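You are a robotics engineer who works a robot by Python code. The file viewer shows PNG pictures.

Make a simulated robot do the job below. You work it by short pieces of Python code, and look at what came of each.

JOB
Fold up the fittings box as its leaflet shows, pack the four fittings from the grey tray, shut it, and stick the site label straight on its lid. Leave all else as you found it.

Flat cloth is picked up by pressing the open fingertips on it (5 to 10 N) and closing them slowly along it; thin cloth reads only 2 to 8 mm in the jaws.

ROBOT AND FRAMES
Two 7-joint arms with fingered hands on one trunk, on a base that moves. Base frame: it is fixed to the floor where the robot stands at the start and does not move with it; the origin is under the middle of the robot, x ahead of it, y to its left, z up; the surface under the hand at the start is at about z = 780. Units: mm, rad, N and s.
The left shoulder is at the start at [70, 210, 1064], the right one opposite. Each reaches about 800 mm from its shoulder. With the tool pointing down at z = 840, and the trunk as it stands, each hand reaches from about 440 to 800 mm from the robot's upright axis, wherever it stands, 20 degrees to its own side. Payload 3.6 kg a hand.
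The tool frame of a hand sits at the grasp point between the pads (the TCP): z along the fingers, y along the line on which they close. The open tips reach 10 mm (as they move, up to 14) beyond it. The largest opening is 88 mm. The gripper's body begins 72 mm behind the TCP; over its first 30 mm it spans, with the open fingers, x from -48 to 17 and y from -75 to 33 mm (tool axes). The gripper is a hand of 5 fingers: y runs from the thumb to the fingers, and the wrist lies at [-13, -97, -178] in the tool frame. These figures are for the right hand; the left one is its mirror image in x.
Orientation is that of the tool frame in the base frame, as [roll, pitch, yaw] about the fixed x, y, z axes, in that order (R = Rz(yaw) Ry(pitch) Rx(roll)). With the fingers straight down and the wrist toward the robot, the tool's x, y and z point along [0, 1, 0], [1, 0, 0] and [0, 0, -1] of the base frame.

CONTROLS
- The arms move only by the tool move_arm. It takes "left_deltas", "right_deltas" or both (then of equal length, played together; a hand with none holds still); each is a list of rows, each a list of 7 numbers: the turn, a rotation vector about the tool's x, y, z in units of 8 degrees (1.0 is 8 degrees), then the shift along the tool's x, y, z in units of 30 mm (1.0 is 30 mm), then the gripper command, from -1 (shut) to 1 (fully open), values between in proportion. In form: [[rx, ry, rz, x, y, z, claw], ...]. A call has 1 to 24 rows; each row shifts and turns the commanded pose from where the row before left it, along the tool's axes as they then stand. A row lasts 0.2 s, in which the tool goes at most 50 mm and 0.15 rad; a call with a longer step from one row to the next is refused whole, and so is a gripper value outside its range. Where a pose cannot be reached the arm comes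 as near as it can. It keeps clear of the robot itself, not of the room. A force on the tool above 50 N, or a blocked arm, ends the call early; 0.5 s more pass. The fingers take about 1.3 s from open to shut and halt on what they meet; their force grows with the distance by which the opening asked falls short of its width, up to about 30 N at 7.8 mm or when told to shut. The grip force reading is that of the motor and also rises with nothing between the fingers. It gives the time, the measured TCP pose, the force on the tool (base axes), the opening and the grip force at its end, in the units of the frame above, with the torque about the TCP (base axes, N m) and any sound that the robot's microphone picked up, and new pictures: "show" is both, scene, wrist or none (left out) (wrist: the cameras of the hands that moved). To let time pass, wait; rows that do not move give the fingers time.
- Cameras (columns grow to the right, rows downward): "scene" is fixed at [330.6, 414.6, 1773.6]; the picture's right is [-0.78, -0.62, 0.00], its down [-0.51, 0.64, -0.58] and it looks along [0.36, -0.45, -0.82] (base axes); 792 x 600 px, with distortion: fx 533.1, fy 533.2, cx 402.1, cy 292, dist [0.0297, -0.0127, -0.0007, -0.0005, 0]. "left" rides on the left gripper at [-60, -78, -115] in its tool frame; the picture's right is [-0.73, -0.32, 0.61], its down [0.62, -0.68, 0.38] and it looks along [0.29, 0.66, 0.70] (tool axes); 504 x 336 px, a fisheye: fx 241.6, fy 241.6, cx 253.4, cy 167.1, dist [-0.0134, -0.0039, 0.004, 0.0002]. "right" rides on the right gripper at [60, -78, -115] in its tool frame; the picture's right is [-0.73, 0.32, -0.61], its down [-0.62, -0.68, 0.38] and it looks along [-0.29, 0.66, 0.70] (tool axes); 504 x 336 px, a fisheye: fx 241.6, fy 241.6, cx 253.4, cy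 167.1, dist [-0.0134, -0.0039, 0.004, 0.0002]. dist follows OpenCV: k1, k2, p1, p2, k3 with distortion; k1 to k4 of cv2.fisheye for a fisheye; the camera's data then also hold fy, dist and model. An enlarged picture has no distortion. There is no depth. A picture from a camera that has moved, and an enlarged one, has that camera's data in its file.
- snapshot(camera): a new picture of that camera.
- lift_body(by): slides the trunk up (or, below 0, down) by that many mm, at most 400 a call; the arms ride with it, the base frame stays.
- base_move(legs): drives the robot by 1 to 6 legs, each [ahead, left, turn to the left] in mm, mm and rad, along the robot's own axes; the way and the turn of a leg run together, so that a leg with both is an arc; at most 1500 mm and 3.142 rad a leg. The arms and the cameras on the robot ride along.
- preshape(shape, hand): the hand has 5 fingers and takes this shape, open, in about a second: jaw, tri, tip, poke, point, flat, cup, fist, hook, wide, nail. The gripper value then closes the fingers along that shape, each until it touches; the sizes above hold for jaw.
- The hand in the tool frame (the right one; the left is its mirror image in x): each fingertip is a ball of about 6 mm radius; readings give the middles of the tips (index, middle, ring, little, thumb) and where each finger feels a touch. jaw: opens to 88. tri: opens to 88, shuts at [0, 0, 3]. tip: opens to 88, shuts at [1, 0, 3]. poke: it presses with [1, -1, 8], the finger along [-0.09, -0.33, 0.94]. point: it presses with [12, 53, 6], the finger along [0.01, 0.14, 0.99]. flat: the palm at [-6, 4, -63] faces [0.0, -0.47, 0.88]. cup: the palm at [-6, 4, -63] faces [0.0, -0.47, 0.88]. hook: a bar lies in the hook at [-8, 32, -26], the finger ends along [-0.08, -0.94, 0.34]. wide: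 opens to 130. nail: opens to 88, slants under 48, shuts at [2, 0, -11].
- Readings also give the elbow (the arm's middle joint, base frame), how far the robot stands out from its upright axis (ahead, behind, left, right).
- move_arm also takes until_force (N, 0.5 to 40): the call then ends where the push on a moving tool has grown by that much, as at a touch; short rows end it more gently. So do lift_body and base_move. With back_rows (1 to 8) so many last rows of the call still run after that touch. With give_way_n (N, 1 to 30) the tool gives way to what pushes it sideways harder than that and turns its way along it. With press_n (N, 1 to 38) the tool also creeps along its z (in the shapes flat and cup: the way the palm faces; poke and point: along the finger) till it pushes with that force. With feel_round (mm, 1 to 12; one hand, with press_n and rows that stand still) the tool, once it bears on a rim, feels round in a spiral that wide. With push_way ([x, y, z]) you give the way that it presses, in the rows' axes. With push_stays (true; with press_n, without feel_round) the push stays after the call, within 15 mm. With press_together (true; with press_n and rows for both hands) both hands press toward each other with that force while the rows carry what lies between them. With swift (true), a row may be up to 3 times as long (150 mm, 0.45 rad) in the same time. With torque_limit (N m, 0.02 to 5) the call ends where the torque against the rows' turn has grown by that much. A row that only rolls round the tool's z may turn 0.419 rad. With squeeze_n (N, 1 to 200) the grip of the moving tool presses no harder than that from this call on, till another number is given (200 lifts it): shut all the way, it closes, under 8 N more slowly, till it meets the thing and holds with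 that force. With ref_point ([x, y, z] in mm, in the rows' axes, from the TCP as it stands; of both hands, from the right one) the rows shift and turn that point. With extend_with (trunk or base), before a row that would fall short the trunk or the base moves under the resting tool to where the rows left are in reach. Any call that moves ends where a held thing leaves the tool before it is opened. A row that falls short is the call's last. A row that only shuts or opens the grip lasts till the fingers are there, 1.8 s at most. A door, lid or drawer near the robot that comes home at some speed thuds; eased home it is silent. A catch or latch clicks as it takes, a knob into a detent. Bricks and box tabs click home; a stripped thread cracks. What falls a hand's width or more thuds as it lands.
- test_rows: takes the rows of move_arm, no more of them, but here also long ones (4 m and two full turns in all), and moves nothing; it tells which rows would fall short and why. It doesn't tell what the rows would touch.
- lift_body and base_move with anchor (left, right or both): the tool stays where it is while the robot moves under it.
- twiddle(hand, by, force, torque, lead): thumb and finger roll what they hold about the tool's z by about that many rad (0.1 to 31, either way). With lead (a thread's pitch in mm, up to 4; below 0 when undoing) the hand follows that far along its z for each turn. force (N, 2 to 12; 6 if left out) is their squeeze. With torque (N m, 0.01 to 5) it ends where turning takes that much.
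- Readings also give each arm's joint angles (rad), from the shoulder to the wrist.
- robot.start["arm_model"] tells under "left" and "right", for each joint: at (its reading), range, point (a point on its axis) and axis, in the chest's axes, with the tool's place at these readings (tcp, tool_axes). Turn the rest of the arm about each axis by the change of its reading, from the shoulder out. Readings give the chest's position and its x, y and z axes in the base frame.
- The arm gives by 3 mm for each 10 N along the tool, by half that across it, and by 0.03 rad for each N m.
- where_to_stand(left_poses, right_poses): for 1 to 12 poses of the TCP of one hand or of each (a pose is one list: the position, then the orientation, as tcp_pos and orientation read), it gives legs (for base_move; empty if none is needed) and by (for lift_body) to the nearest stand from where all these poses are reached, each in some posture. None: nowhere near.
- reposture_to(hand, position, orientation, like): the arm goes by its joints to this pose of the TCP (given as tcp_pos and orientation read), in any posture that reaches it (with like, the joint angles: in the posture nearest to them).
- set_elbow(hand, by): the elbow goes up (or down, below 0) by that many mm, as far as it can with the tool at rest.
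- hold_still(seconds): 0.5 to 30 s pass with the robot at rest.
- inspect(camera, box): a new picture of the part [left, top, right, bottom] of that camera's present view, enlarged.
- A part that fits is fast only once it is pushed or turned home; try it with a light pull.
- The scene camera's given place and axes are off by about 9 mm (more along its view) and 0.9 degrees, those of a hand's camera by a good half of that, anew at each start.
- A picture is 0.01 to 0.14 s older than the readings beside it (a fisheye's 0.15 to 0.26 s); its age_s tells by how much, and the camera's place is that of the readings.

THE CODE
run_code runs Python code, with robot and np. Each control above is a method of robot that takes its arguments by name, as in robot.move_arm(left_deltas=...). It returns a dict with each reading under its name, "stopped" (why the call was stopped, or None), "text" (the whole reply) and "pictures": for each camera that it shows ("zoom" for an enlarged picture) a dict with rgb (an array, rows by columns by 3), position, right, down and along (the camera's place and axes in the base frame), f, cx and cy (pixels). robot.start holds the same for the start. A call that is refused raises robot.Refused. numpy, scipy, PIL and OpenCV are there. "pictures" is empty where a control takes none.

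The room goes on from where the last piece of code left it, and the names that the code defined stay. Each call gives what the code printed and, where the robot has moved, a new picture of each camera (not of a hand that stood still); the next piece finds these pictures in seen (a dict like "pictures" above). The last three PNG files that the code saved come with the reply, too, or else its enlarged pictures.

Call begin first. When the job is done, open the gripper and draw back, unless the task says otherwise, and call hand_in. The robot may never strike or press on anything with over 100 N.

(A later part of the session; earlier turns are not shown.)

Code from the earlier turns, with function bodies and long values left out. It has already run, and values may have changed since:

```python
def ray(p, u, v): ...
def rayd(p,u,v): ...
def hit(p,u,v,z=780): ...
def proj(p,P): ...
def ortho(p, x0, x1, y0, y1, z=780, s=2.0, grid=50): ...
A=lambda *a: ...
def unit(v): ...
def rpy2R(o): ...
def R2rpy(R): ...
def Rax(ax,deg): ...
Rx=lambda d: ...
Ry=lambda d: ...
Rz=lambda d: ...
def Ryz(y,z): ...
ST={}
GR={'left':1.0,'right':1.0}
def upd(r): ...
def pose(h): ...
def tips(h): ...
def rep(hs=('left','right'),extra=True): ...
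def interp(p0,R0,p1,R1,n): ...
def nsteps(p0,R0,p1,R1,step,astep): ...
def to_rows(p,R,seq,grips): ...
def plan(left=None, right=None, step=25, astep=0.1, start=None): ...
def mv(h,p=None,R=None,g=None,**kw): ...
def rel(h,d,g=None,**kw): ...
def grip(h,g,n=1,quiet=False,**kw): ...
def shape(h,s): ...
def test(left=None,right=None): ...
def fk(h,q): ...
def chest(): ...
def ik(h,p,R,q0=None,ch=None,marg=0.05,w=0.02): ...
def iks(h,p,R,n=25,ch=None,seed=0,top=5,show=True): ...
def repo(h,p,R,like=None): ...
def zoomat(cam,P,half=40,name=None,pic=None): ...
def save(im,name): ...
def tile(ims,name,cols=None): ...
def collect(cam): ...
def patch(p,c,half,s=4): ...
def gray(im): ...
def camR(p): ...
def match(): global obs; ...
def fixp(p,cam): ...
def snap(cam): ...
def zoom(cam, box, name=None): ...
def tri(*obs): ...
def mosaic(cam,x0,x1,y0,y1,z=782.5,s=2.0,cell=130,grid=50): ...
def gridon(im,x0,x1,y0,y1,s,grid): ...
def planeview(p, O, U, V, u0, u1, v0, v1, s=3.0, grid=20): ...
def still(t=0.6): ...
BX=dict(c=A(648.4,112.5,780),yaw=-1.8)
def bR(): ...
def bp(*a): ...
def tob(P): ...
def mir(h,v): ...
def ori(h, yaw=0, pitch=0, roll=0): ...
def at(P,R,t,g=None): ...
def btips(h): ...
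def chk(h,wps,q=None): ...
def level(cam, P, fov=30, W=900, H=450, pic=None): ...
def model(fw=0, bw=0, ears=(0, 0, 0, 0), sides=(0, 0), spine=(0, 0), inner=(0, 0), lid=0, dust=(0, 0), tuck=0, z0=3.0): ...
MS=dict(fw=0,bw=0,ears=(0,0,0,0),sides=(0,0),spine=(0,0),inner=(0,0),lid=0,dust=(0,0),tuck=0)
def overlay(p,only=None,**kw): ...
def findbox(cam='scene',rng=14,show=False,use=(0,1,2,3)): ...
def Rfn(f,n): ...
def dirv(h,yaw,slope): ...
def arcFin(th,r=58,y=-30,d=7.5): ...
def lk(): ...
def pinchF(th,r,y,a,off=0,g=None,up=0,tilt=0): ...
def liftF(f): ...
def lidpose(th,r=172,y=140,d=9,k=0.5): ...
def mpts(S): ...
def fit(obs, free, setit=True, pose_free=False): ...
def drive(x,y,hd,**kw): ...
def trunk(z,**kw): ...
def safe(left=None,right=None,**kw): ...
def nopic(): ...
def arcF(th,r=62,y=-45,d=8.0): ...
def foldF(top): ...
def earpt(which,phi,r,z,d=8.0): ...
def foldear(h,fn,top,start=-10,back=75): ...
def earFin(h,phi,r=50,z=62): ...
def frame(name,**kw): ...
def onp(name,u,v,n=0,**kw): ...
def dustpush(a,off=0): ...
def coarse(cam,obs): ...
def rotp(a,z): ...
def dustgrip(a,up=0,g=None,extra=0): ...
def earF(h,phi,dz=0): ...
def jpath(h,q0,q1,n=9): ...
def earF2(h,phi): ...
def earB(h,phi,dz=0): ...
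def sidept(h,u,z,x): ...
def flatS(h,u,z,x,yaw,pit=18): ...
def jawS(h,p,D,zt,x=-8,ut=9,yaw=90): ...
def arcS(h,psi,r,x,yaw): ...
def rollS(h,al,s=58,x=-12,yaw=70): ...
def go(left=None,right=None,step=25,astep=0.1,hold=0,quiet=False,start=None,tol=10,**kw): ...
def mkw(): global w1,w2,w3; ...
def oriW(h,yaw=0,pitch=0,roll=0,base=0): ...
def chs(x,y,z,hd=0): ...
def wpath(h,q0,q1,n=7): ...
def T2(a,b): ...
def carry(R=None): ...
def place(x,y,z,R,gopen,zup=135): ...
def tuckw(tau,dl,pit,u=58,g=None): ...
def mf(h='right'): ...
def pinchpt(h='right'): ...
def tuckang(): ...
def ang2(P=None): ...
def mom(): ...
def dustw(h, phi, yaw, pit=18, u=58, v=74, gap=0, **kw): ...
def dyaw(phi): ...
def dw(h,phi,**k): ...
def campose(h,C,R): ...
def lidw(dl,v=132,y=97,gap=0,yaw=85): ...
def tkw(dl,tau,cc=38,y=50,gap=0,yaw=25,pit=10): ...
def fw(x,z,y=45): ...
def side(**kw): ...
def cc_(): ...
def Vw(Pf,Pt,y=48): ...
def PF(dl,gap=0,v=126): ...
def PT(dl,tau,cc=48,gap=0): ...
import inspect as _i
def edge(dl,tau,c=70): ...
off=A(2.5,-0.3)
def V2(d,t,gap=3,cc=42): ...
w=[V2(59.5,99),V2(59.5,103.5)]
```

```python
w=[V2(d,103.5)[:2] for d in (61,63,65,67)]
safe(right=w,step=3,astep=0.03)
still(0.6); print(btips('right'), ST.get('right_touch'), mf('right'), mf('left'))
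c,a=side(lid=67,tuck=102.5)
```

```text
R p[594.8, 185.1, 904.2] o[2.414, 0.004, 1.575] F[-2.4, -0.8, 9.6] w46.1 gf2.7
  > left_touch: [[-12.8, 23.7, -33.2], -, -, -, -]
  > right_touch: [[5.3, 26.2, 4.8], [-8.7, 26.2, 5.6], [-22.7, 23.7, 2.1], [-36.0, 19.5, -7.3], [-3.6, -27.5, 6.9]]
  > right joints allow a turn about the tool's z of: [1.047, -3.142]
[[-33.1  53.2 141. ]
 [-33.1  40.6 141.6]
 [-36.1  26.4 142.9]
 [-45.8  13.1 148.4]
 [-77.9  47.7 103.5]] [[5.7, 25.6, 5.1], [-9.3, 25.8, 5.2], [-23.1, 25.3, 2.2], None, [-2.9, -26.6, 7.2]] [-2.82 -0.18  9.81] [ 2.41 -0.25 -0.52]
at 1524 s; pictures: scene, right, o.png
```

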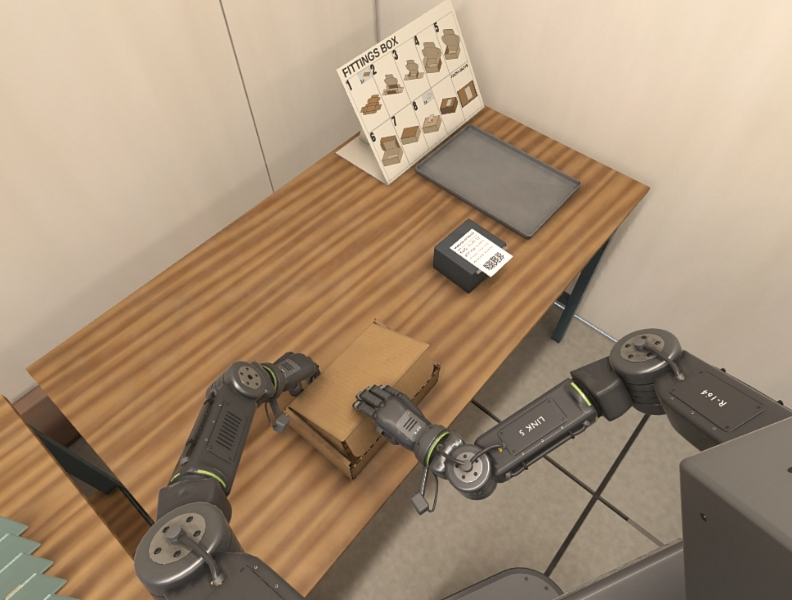

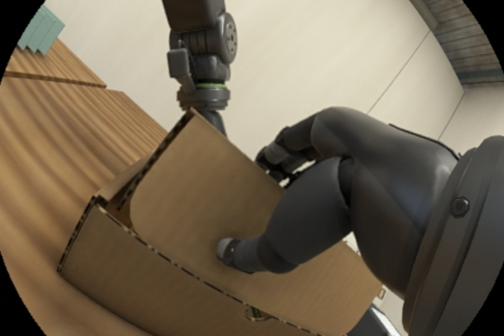

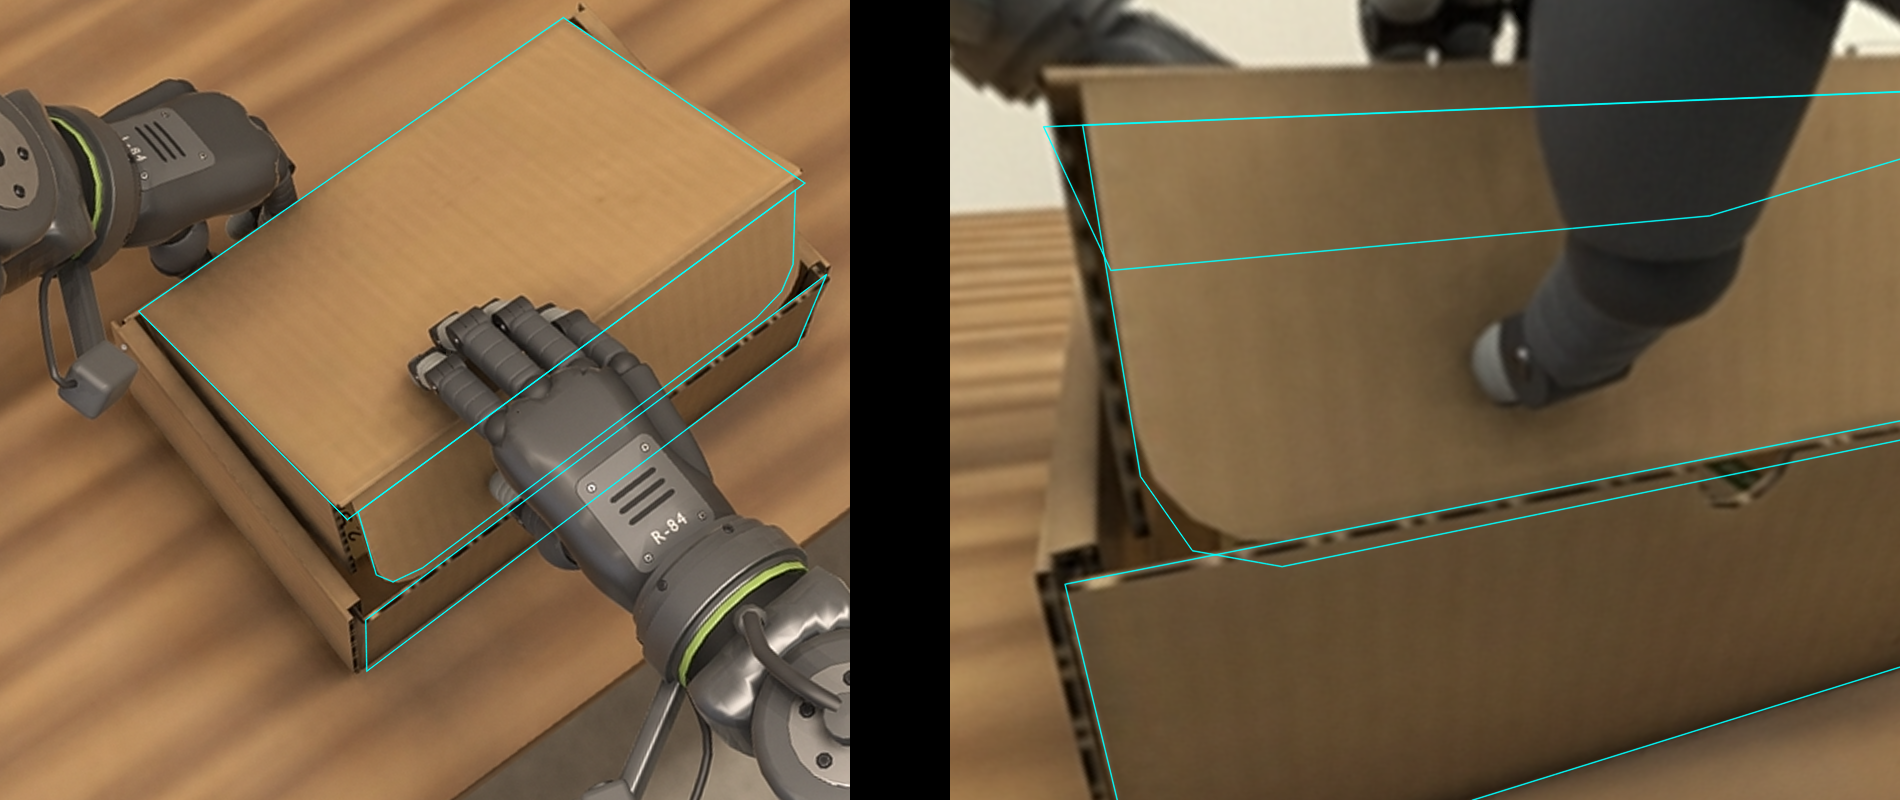

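```python
a=level('right',bp(-78,95,82),fov=22,W=950,H=700); b=level('right',bp(-78,-10,82),fov=22,W=950,H=700)
tile([a['rgb'],b['rgb']],'a.png')
c=level('scene',bp(-78,95,82),fov=6,W=950,H=700); d=level('scene',bp(-78,-95,82),fov=6,W=950,H=700)
tile([c['rgb'],d['rgb']],'b.png')
```

```text
at 1524 s; pictures: a.png, b.png
```

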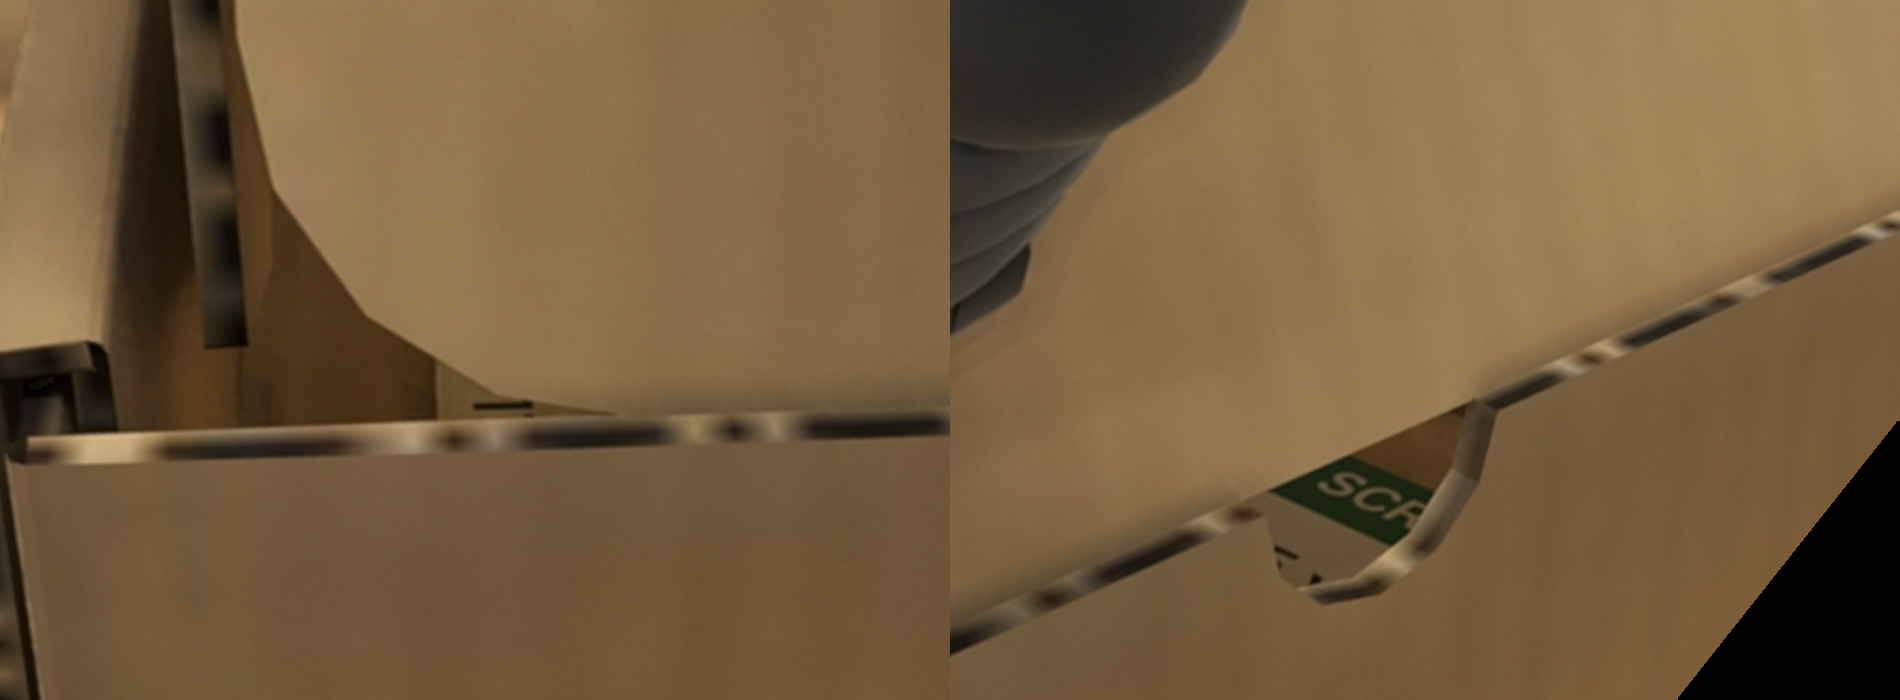

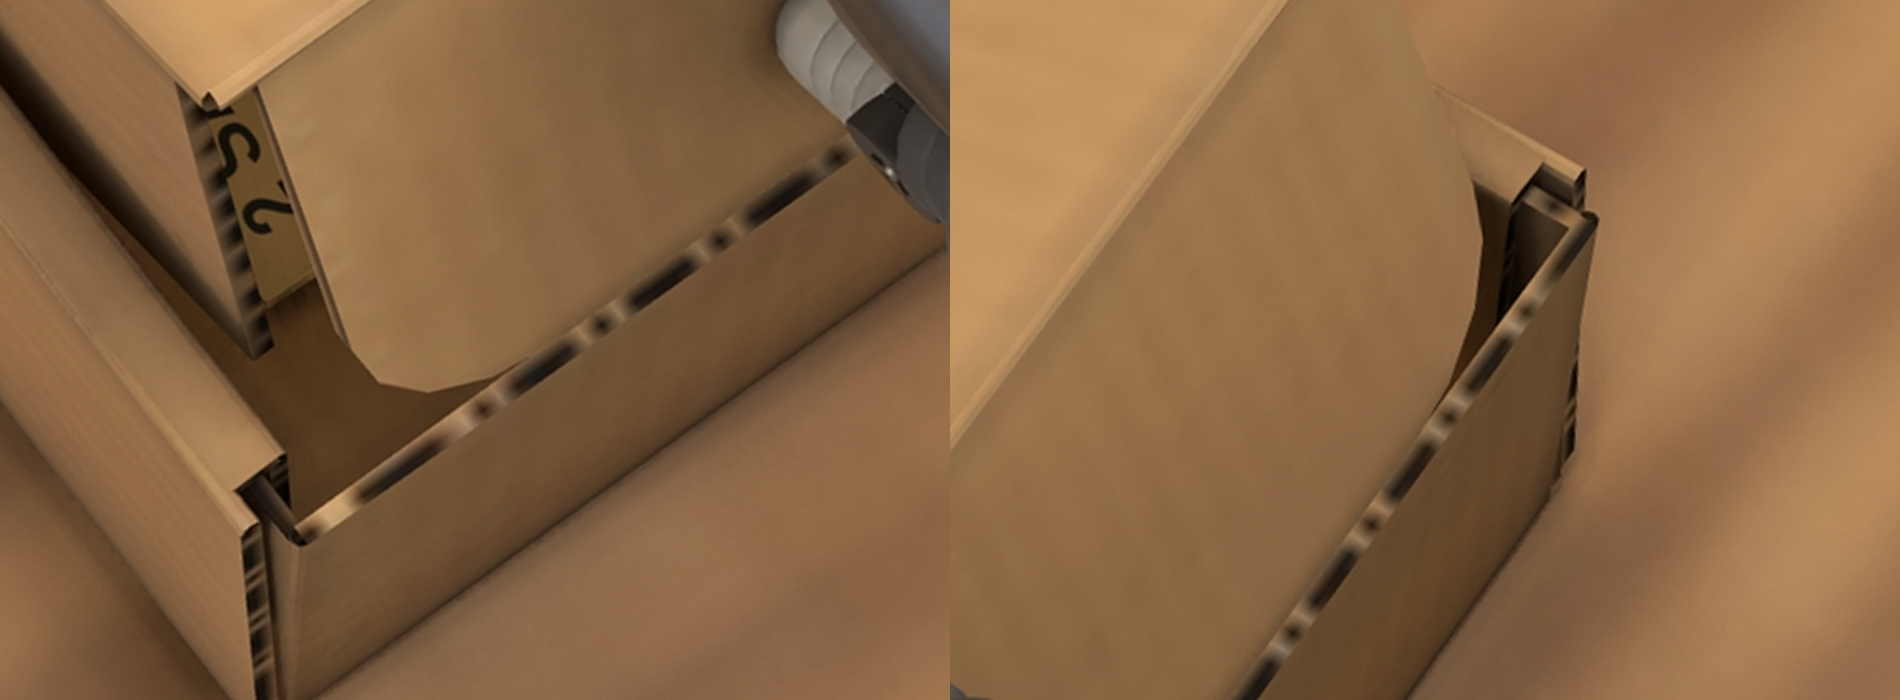

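```python
def sh(w,dx,dz): return (w[0]+bR()@A(dx,0,dz) if callable(bR) else w[0]+bR@A(dx,0,dz), w[1])
w=[V2(64.5,103.5)[:2], sh(V2(64.5,103.5),3.5,0)]
safe(right=w,step=2,astep=0.03)
still(0.6); print(btips('right'), ST.get('right_touch'), mf('right'), mf('left'))
w=[sh(V2(66.5,103.5),3.5,0)]
safe(right=w,step=2,astep=0.03,until_force=4)
still(0.6); print(btips('right'), ST.get('right_touch'), mf('right'), mf('left'))
c,a=side(lid=66,tuck=104)
```

```text
R p[602.6, 183.9, 906.4] o[2.461, -0.001, 1.569] F[-3.2, 0.0, 1.1] w44.6 gf0.8
  > left_touch: [[-13.9, 22.8, -32.3], -, -, -, -]
  > right_touch: [-, -, -, -, [-0.8, -28.0, 6.2]]
  > right joints allow a turn about the tool's z of: [0.873, -4.363]
[[-27.9  52.9 141. ]
 [-26.5  38.2 141.3]
 [-30.2  25.4 143.1]
 [-30.4  11.9 155.5]
 [-72.5  47.7 105. ]] [None, None, None, None, [-0.7, -27.6, 5.5]] [-2.81  0.14  1.33] [ 2.91 -0.48 -0.06]
R p[603.2, 182.4, 903.5] o[2.434, 0.003, 1.567] F[-2.2, 0.0, 1.5] w44.6 gf0.3
  > left_touch: [[-12.7, 24.1, -33.3], -, -, -, -]
  > right_touch: [[5.5, 21.8, 6.2], -, -, -, [0.3, -26.3, 5.4]]
  > right joints allow a turn about the tool's z of: [0.873, -4.363]
[[-27.7  51.3 138.6]
 [-26.4  36.6 139. ]
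 [-30.1  23.7 140.7]
 [-29.5   9.7 154.7]
 [-71.3  45.9 101.4]] [[5.2, 22.0, 5.8], None, None, None, [0.7, -26.6, 6.4]] [-2.68  0.53  1.64] [ 2.49 -0.24 -0.21]
at 1531 s; pictures: scene, right, o.png
```

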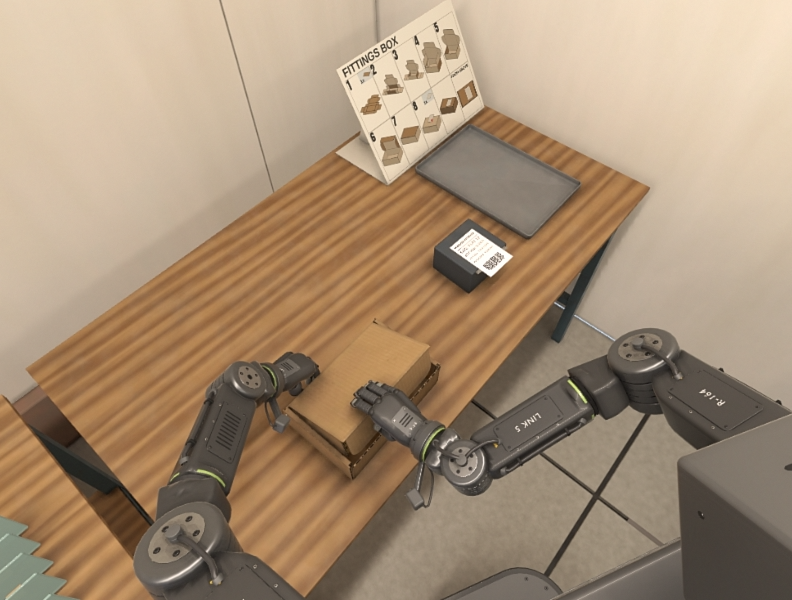

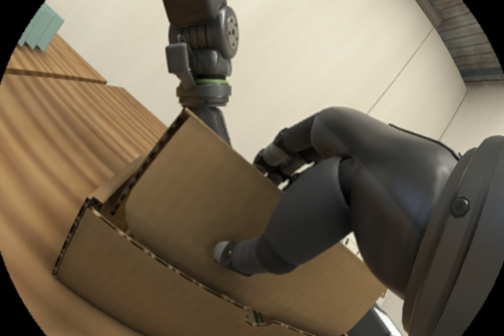

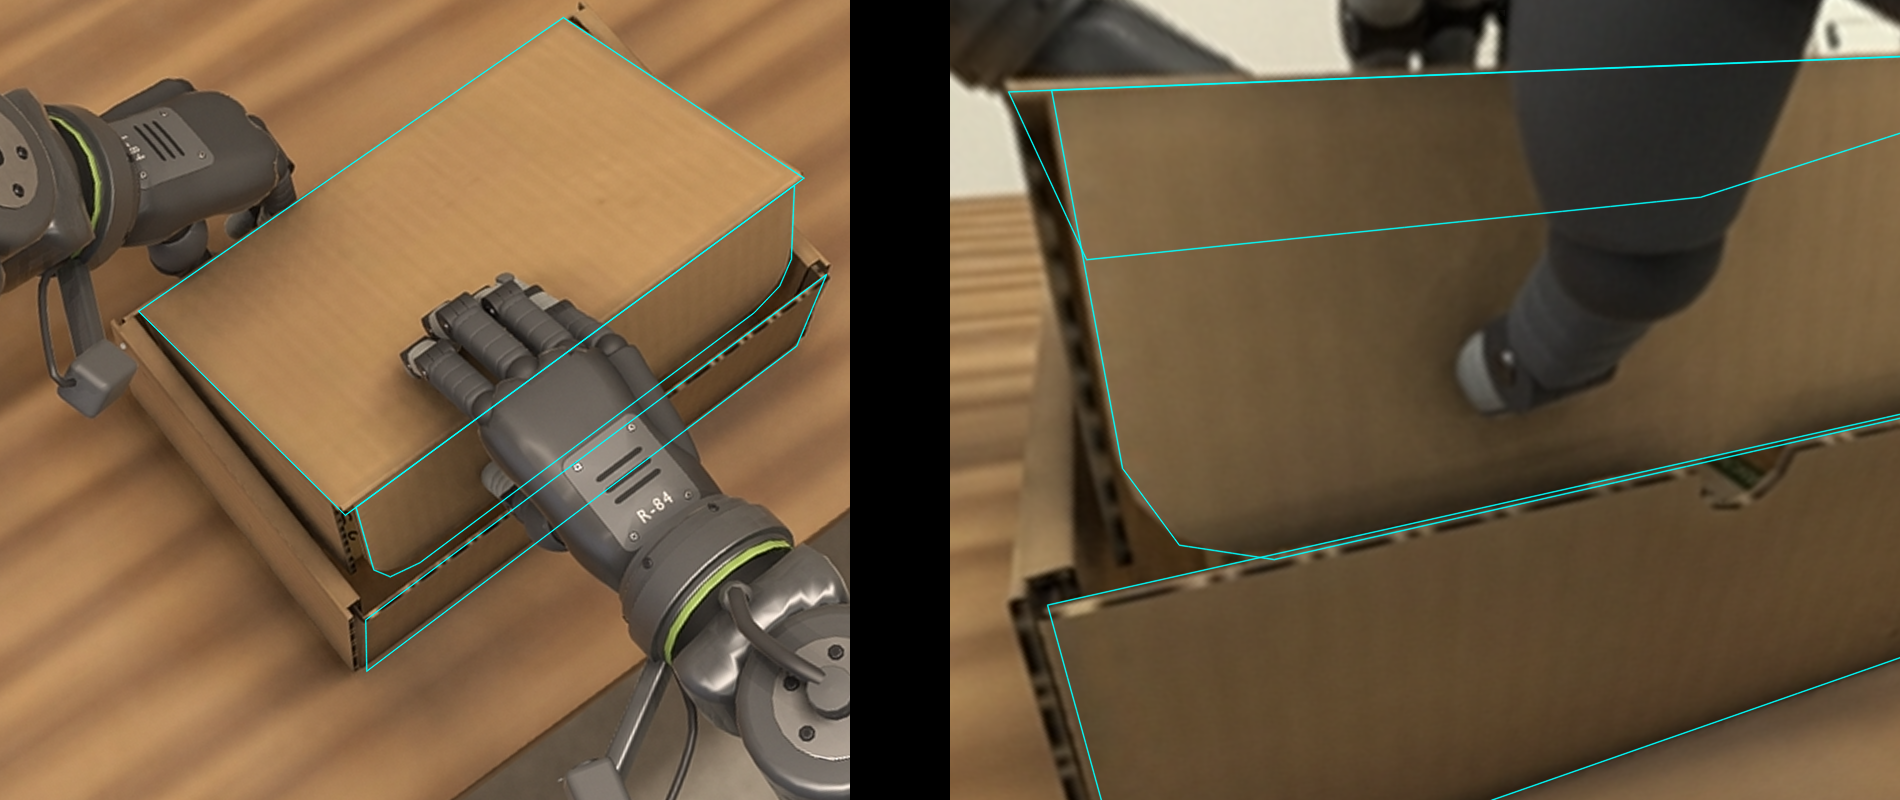

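```python
w=[sh(V2(68.5,103.5),2.5,0),sh(V2(70.5,103.5),1.5,0)]
safe(right=w,step=2.5,astep=0.03,until_force=5)
still(0.6); print(btips('right'), ST.get('right_touch'), mf('right'), mf('left'))
c,a=side(lid=70,tuck=102)
```

```text
R p[596.3, 184.5, 894.9] o[2.352, 0.001, 1.577] F[-2.1, -0.2, 2.1] w44.4 gf0.4
  > left_touch: [[-14.2, 23.4, -32.7], -, -, -, -]
  > right_touch: [[5.4, 22.7, 5.1], [-8.9, 23.1, 5.5], -, -, [-1.2, -26.5, 6.3]]
  > right joints allow a turn about the tool's z of: [1.047, -3.142]
[[-34.5  53.8 133.4]
 [-34.6  39.  132.2]
 [-38.4  26.1 133.7]
 [-38.8  12.1 147.6]
 [-76.4  47.2  92.1]] [[5.0, 22.3, 4.5], [-8.7, 22.5, 5.5], None, None, [-1.1, -26.9, 6.2]] [-1.48  0.05  1.1 ] [ 1.48 -0.1   0.03]
at 1534 s; pictures: scene, right, o.png
```

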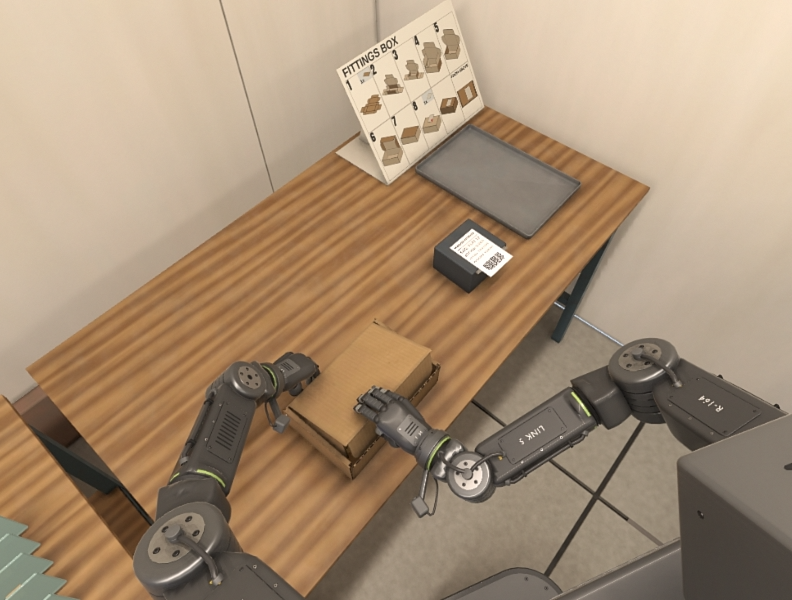

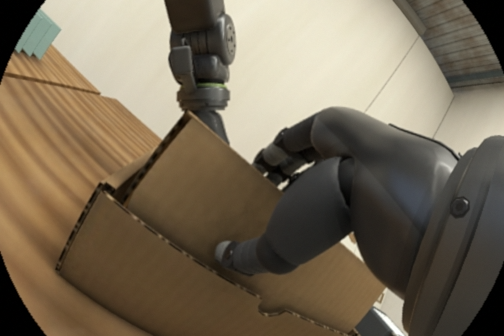

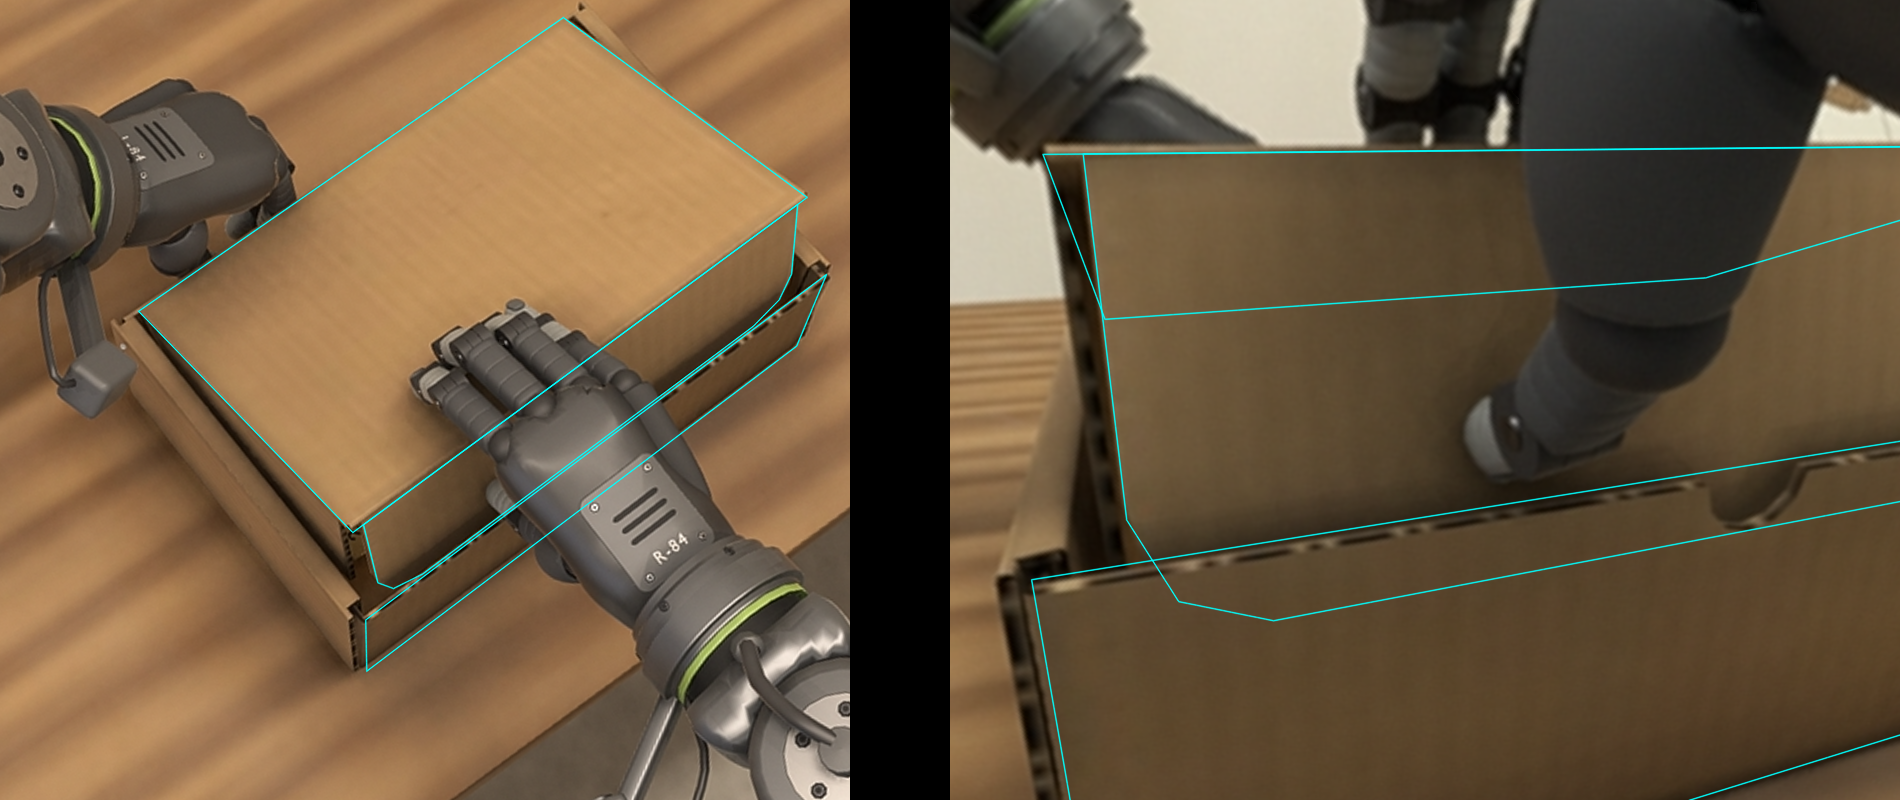

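```python
w=[Vw(PF(70.5,2),(-83,95)),Vw(PF(72,1),(-92,97)),Vw(PF(76,0),(-100,98)),Vw(PF(80,0),(-104,98))]
print([(tob(x[0]).round(1),round(x[2],2)) for x in w])
safe(right=w,step=4,astep=0.05,until_force=7)
still(0.6); print(btips('right'), ST.get('right_touch'), mf('right'), mf('left'))
c,a=side(lid=80,tuck=94)
```

```text
[(array([-60.9,  48. , 115.4]), 0.08), (array([-65.8,  48. , 114.6]), 0.15), (array([-71.1,  48. , 110.7]), 0.15), (array([-73.9,  48. , 106.5]), 0.13)]
R p[578.9, 183.9, 886.0] o[2.946, -0.006, 1.575] F[1.2, -0.4, 2.7] w48.8 gf0.2
  > right_touch: [-, [-8.9, 29.8, 9.6], -, -, -]
  > right joints allow a turn about the tool's z of: [0.349, -1.222]
[[ -42.4   52.9  109.3]
 [ -44.3   39.2  107.6]
 [ -44.1   26.   111.7]
 [ -43.1   13.1  121.1]
 [-105.1   47.    97.3]] [None, [-9.5, 28.9, 10.0], None, None, None] [-0.31  0.09  0.36] [-0.04 -0.38  0.22]
at 1540 s; pictures: scene, right, o.png
```

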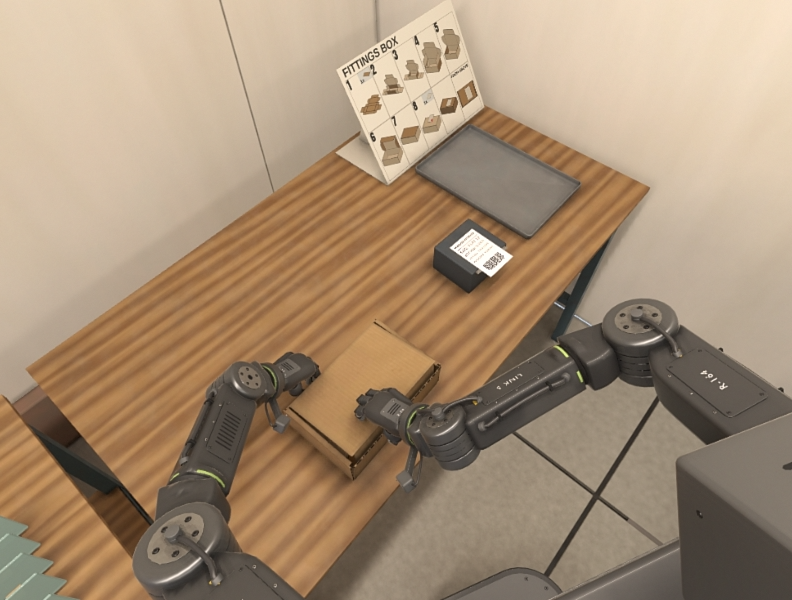

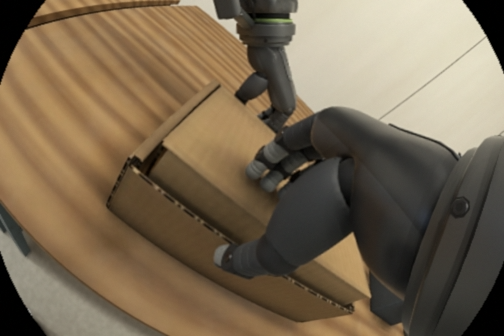

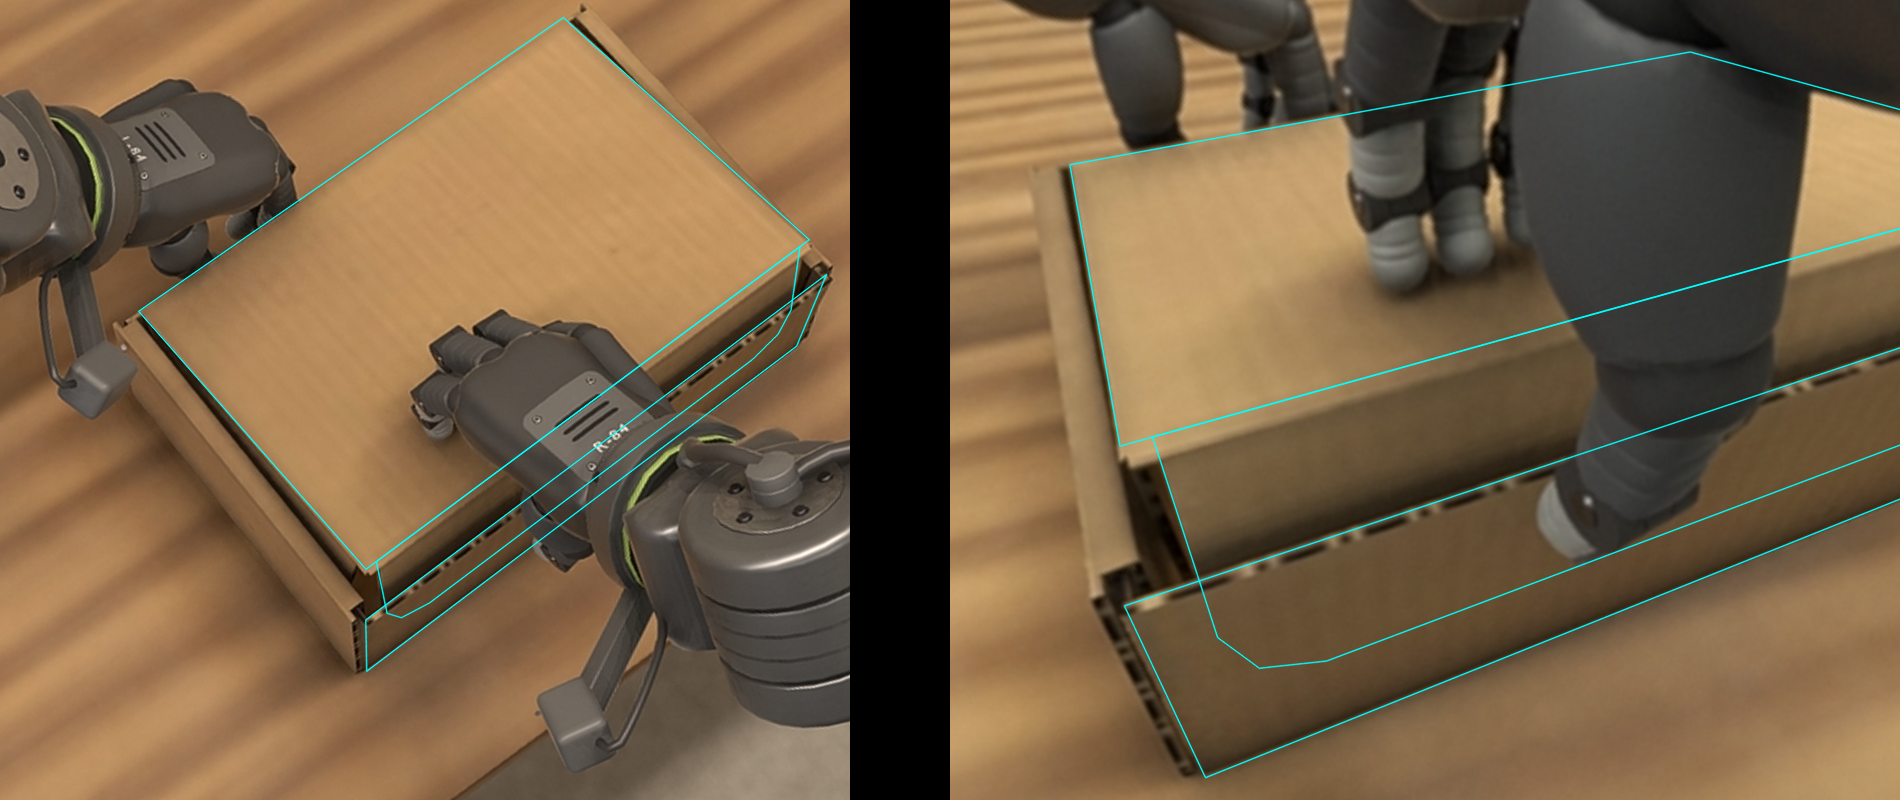

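```python
p,R=pose('right')
safe(right=[(p+A(-2,0,-24),R)],step=3,until_force=7)
still(0.6); print(btips('right'), ST.get('right_touch'), mf('right'), mf('left'), ST.get('heard'))
c,a=side(lid=90,tuck=90)
```

```text
R p[578.8, 185.1, 862.1] o[2.946, -0.006, 1.575] F[-0.1, 0.9, 0.7] w48.8 gf0.0
  > right_touch: [-, [-8.8, 31.1, 11.0], -, -, -]
  > right joints allow a turn about the tool's z of: [1.222, -2.443]
[[ -42.1   51.7   85.2]
 [ -43.2   38.4   84.5]
 [ -44.    24.2   87.7]
 [ -42.8   11.9   97. ]
 [-104.2   46.6   73.5]] [None, [-8.8, 31.1, 11.0], None, None, None] [-0.13 -0.23 -0.08] [-0.03 -0.25 -0.42] click, click
at 1544 s; pictures: scene, right, o.png
```

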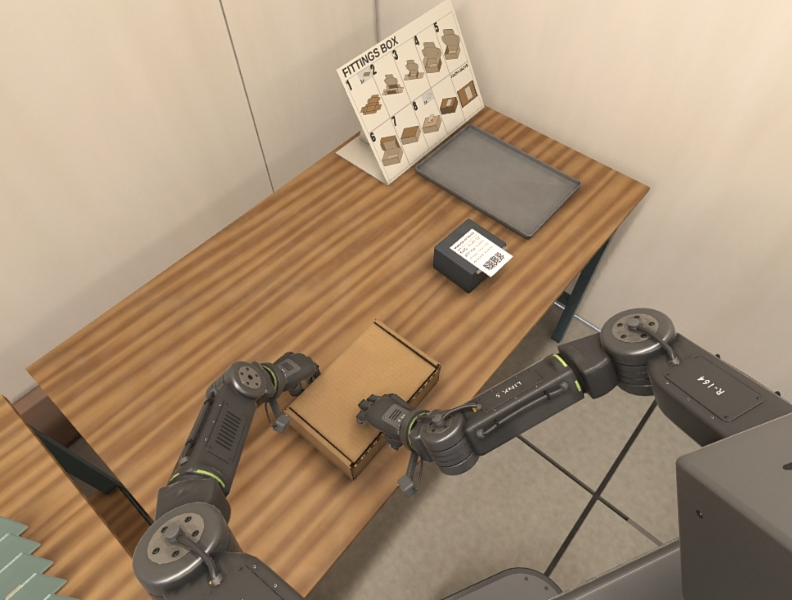

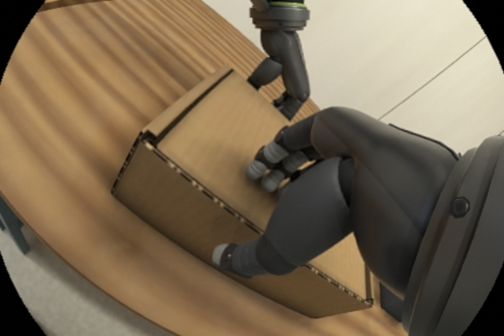

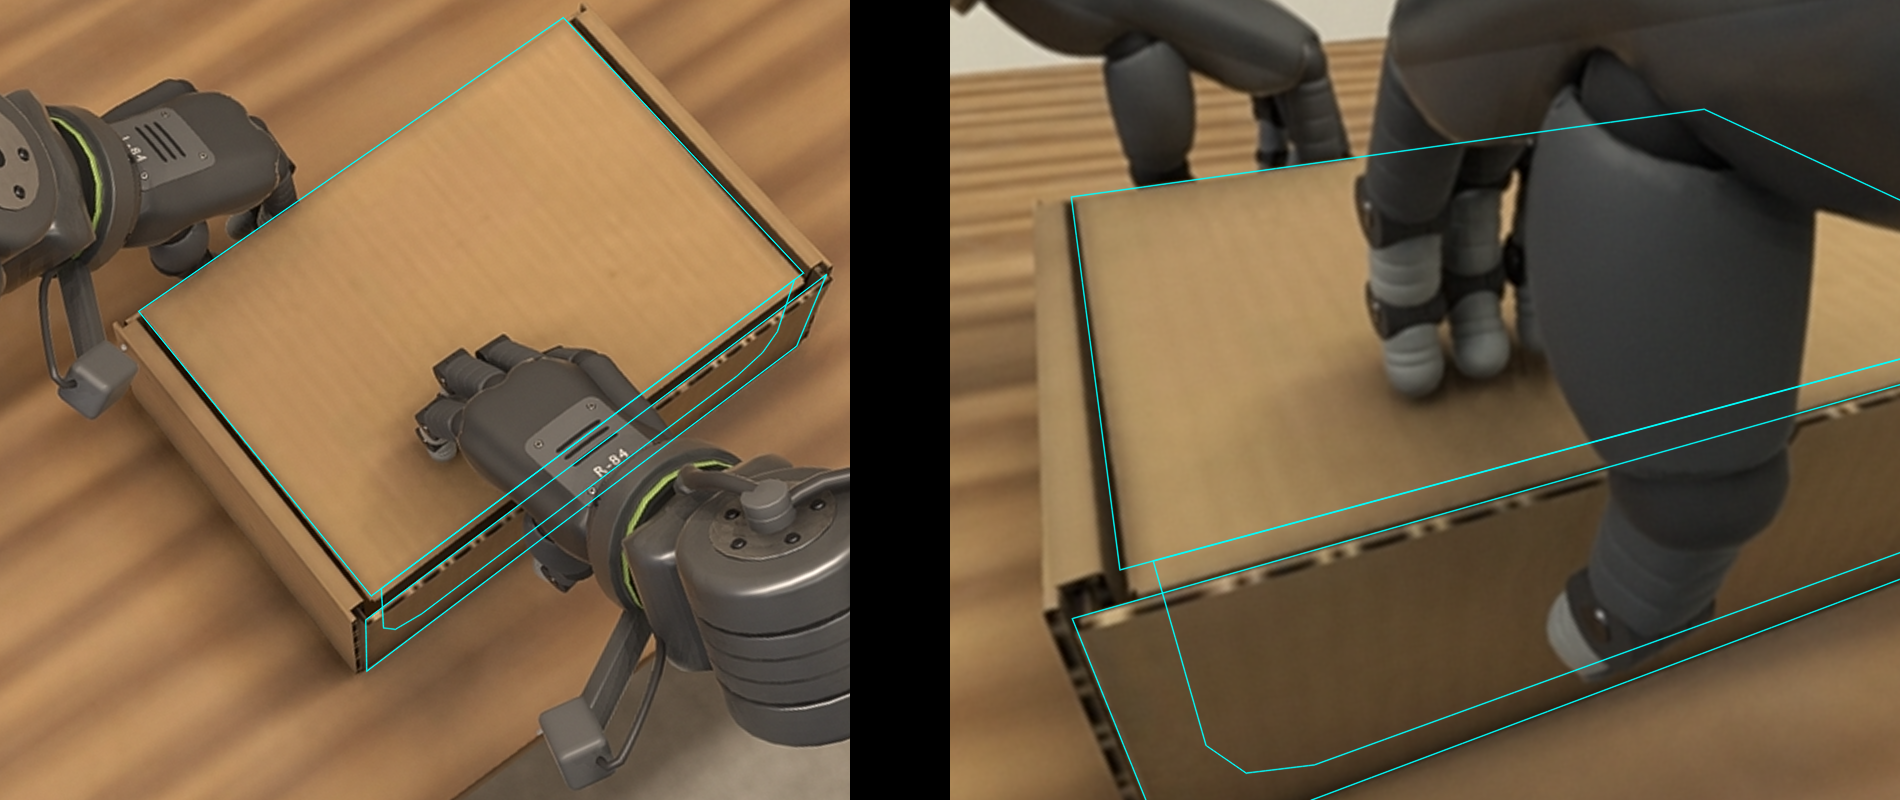

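```python
ST.pop('heard',None)
p,R=pose('right')
safe(right=[(p+A(0,0,12),R),(p+A(-5,0,50),R)],step=5)
still(2.0); print(btips('right'), ST.get('right_touch'), mf('right'), mf('left'), ST.get('heard'))
c,a=side(lid=90,tuck=90)
```

```text
R p[572.7, 184.7, 910.4] o[2.946, -0.006, 1.575] F[0.4, 0.4, -1.0] w49.4 gf0.2
  > right joints allow a turn about the tool's z of: [0.349, -1.222]
[[ -48.7   53.3  134.2]
 [ -49.8   40.   133.5]
 [ -50.6   25.7  136.7]
 [ -49.4   13.4  146. ]
 [-110.8   48.1  122.5]] [None, [-8.8, 31.1, 11.0], None, None, None] [ 0.38  0.03 -0.55] [ 0.01  0.03 -0.35] None
at 1550 s; pictures: scene, right, o.png
```

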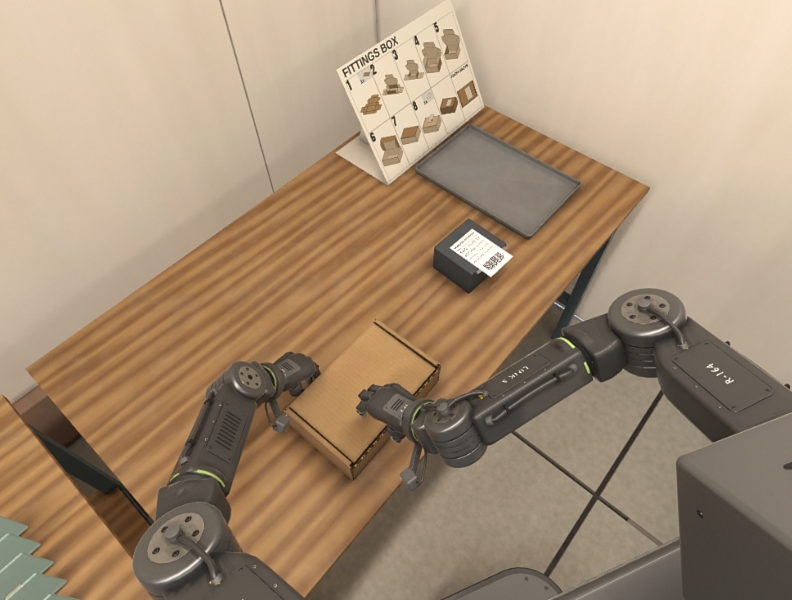

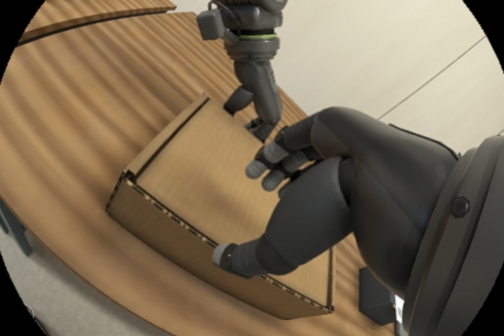

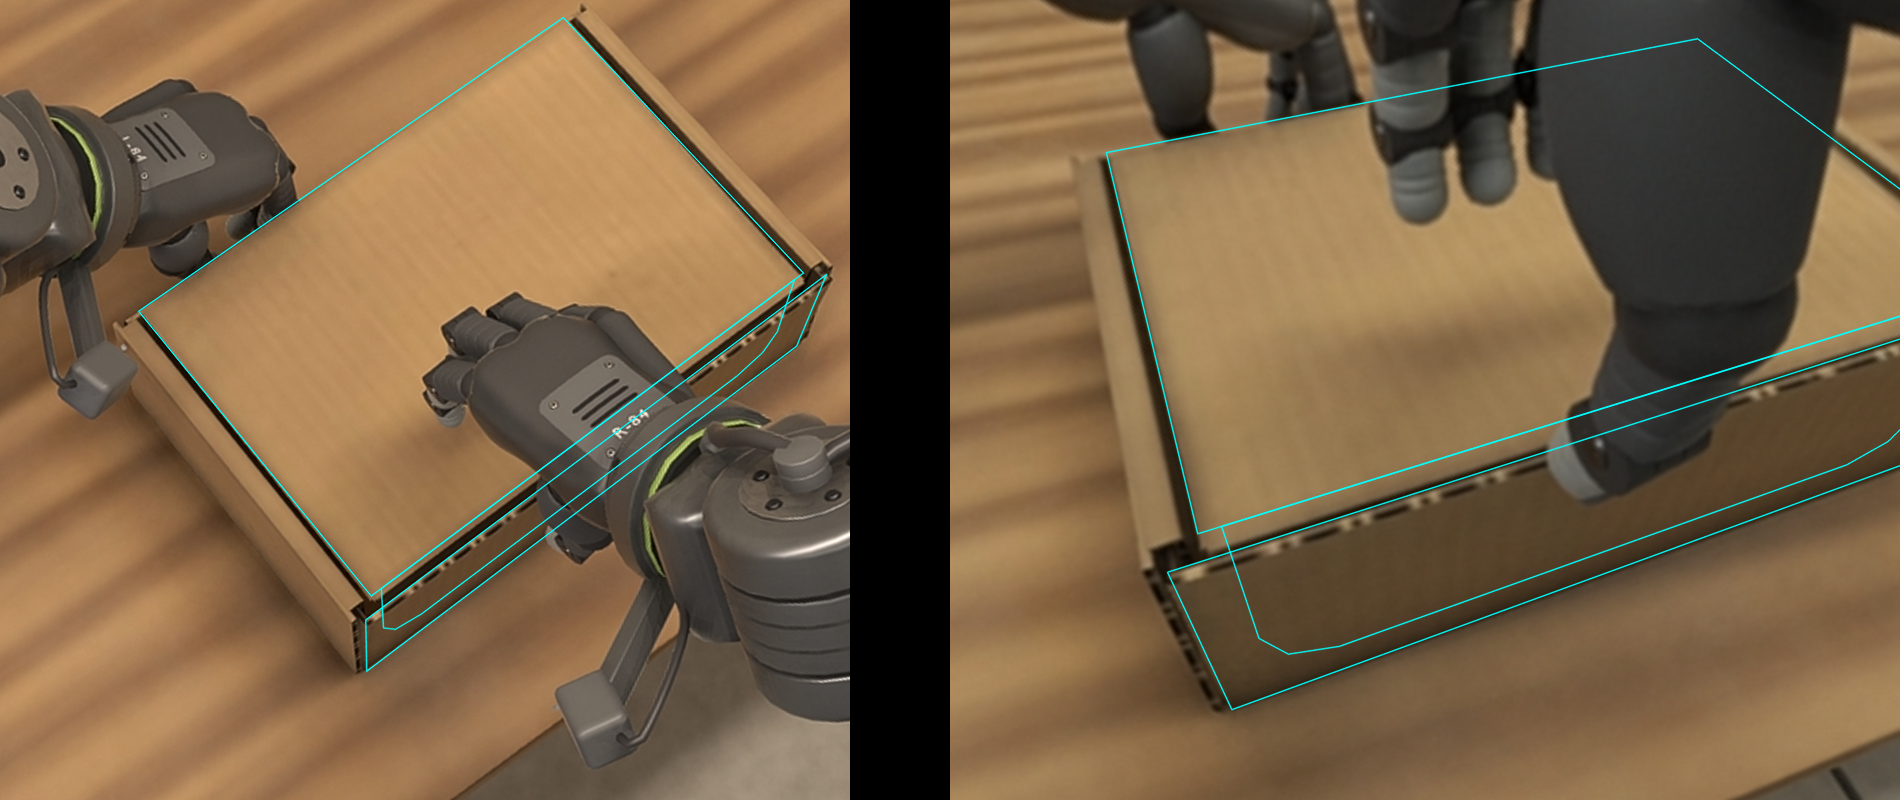

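```python
p,R=pose('left')
safe(left=[(p+A(20,0,0),R),(p+A(25,10,60),R),(p+A(25,40,170),R)],step=15)
p,R=pose('right')
safe(right=[(p+A(-10,-20,70),R)],step=15)
print(ST['robot x, y, heading'],ST['chest position'],ST['left_joint angles'],ST['right_joint angles'],ST['stands out'])
c=level('scene',bp(0,0,80),fov=20,W=1200,H=900); save(c['rgb'],'o.png')
```

```text
L p[773.3, 233.0, 990.8] o[3.056, -0.001, 0.023] F[-0.1, 0.8, -0.5] w6.3 gf0.2
  > left joints allow a turn about the tool's z of: [0.698, -0.524]
R p[564.6, 164.1, 979.8] o[2.946, -0.006, 1.575] F[-0.7, 0.4, 1.0] w49.3 gf0.1
  > right joints allow a turn about the tool's z of: [0.175, -0.873]
[122.5, 297.7, -0.507] [124.9, 299.5, 1249.8] [1.361, 0.927, -1.52, 1.292, 2.044, -0.89, -0.913] [1.316, 0.291, -1.705, 1.995, 0.429, -1.251, 1.401] [656.0, 267.0, 503.0, 327.0]
at 1555 s; pictures: scene, right, left, o.png
```

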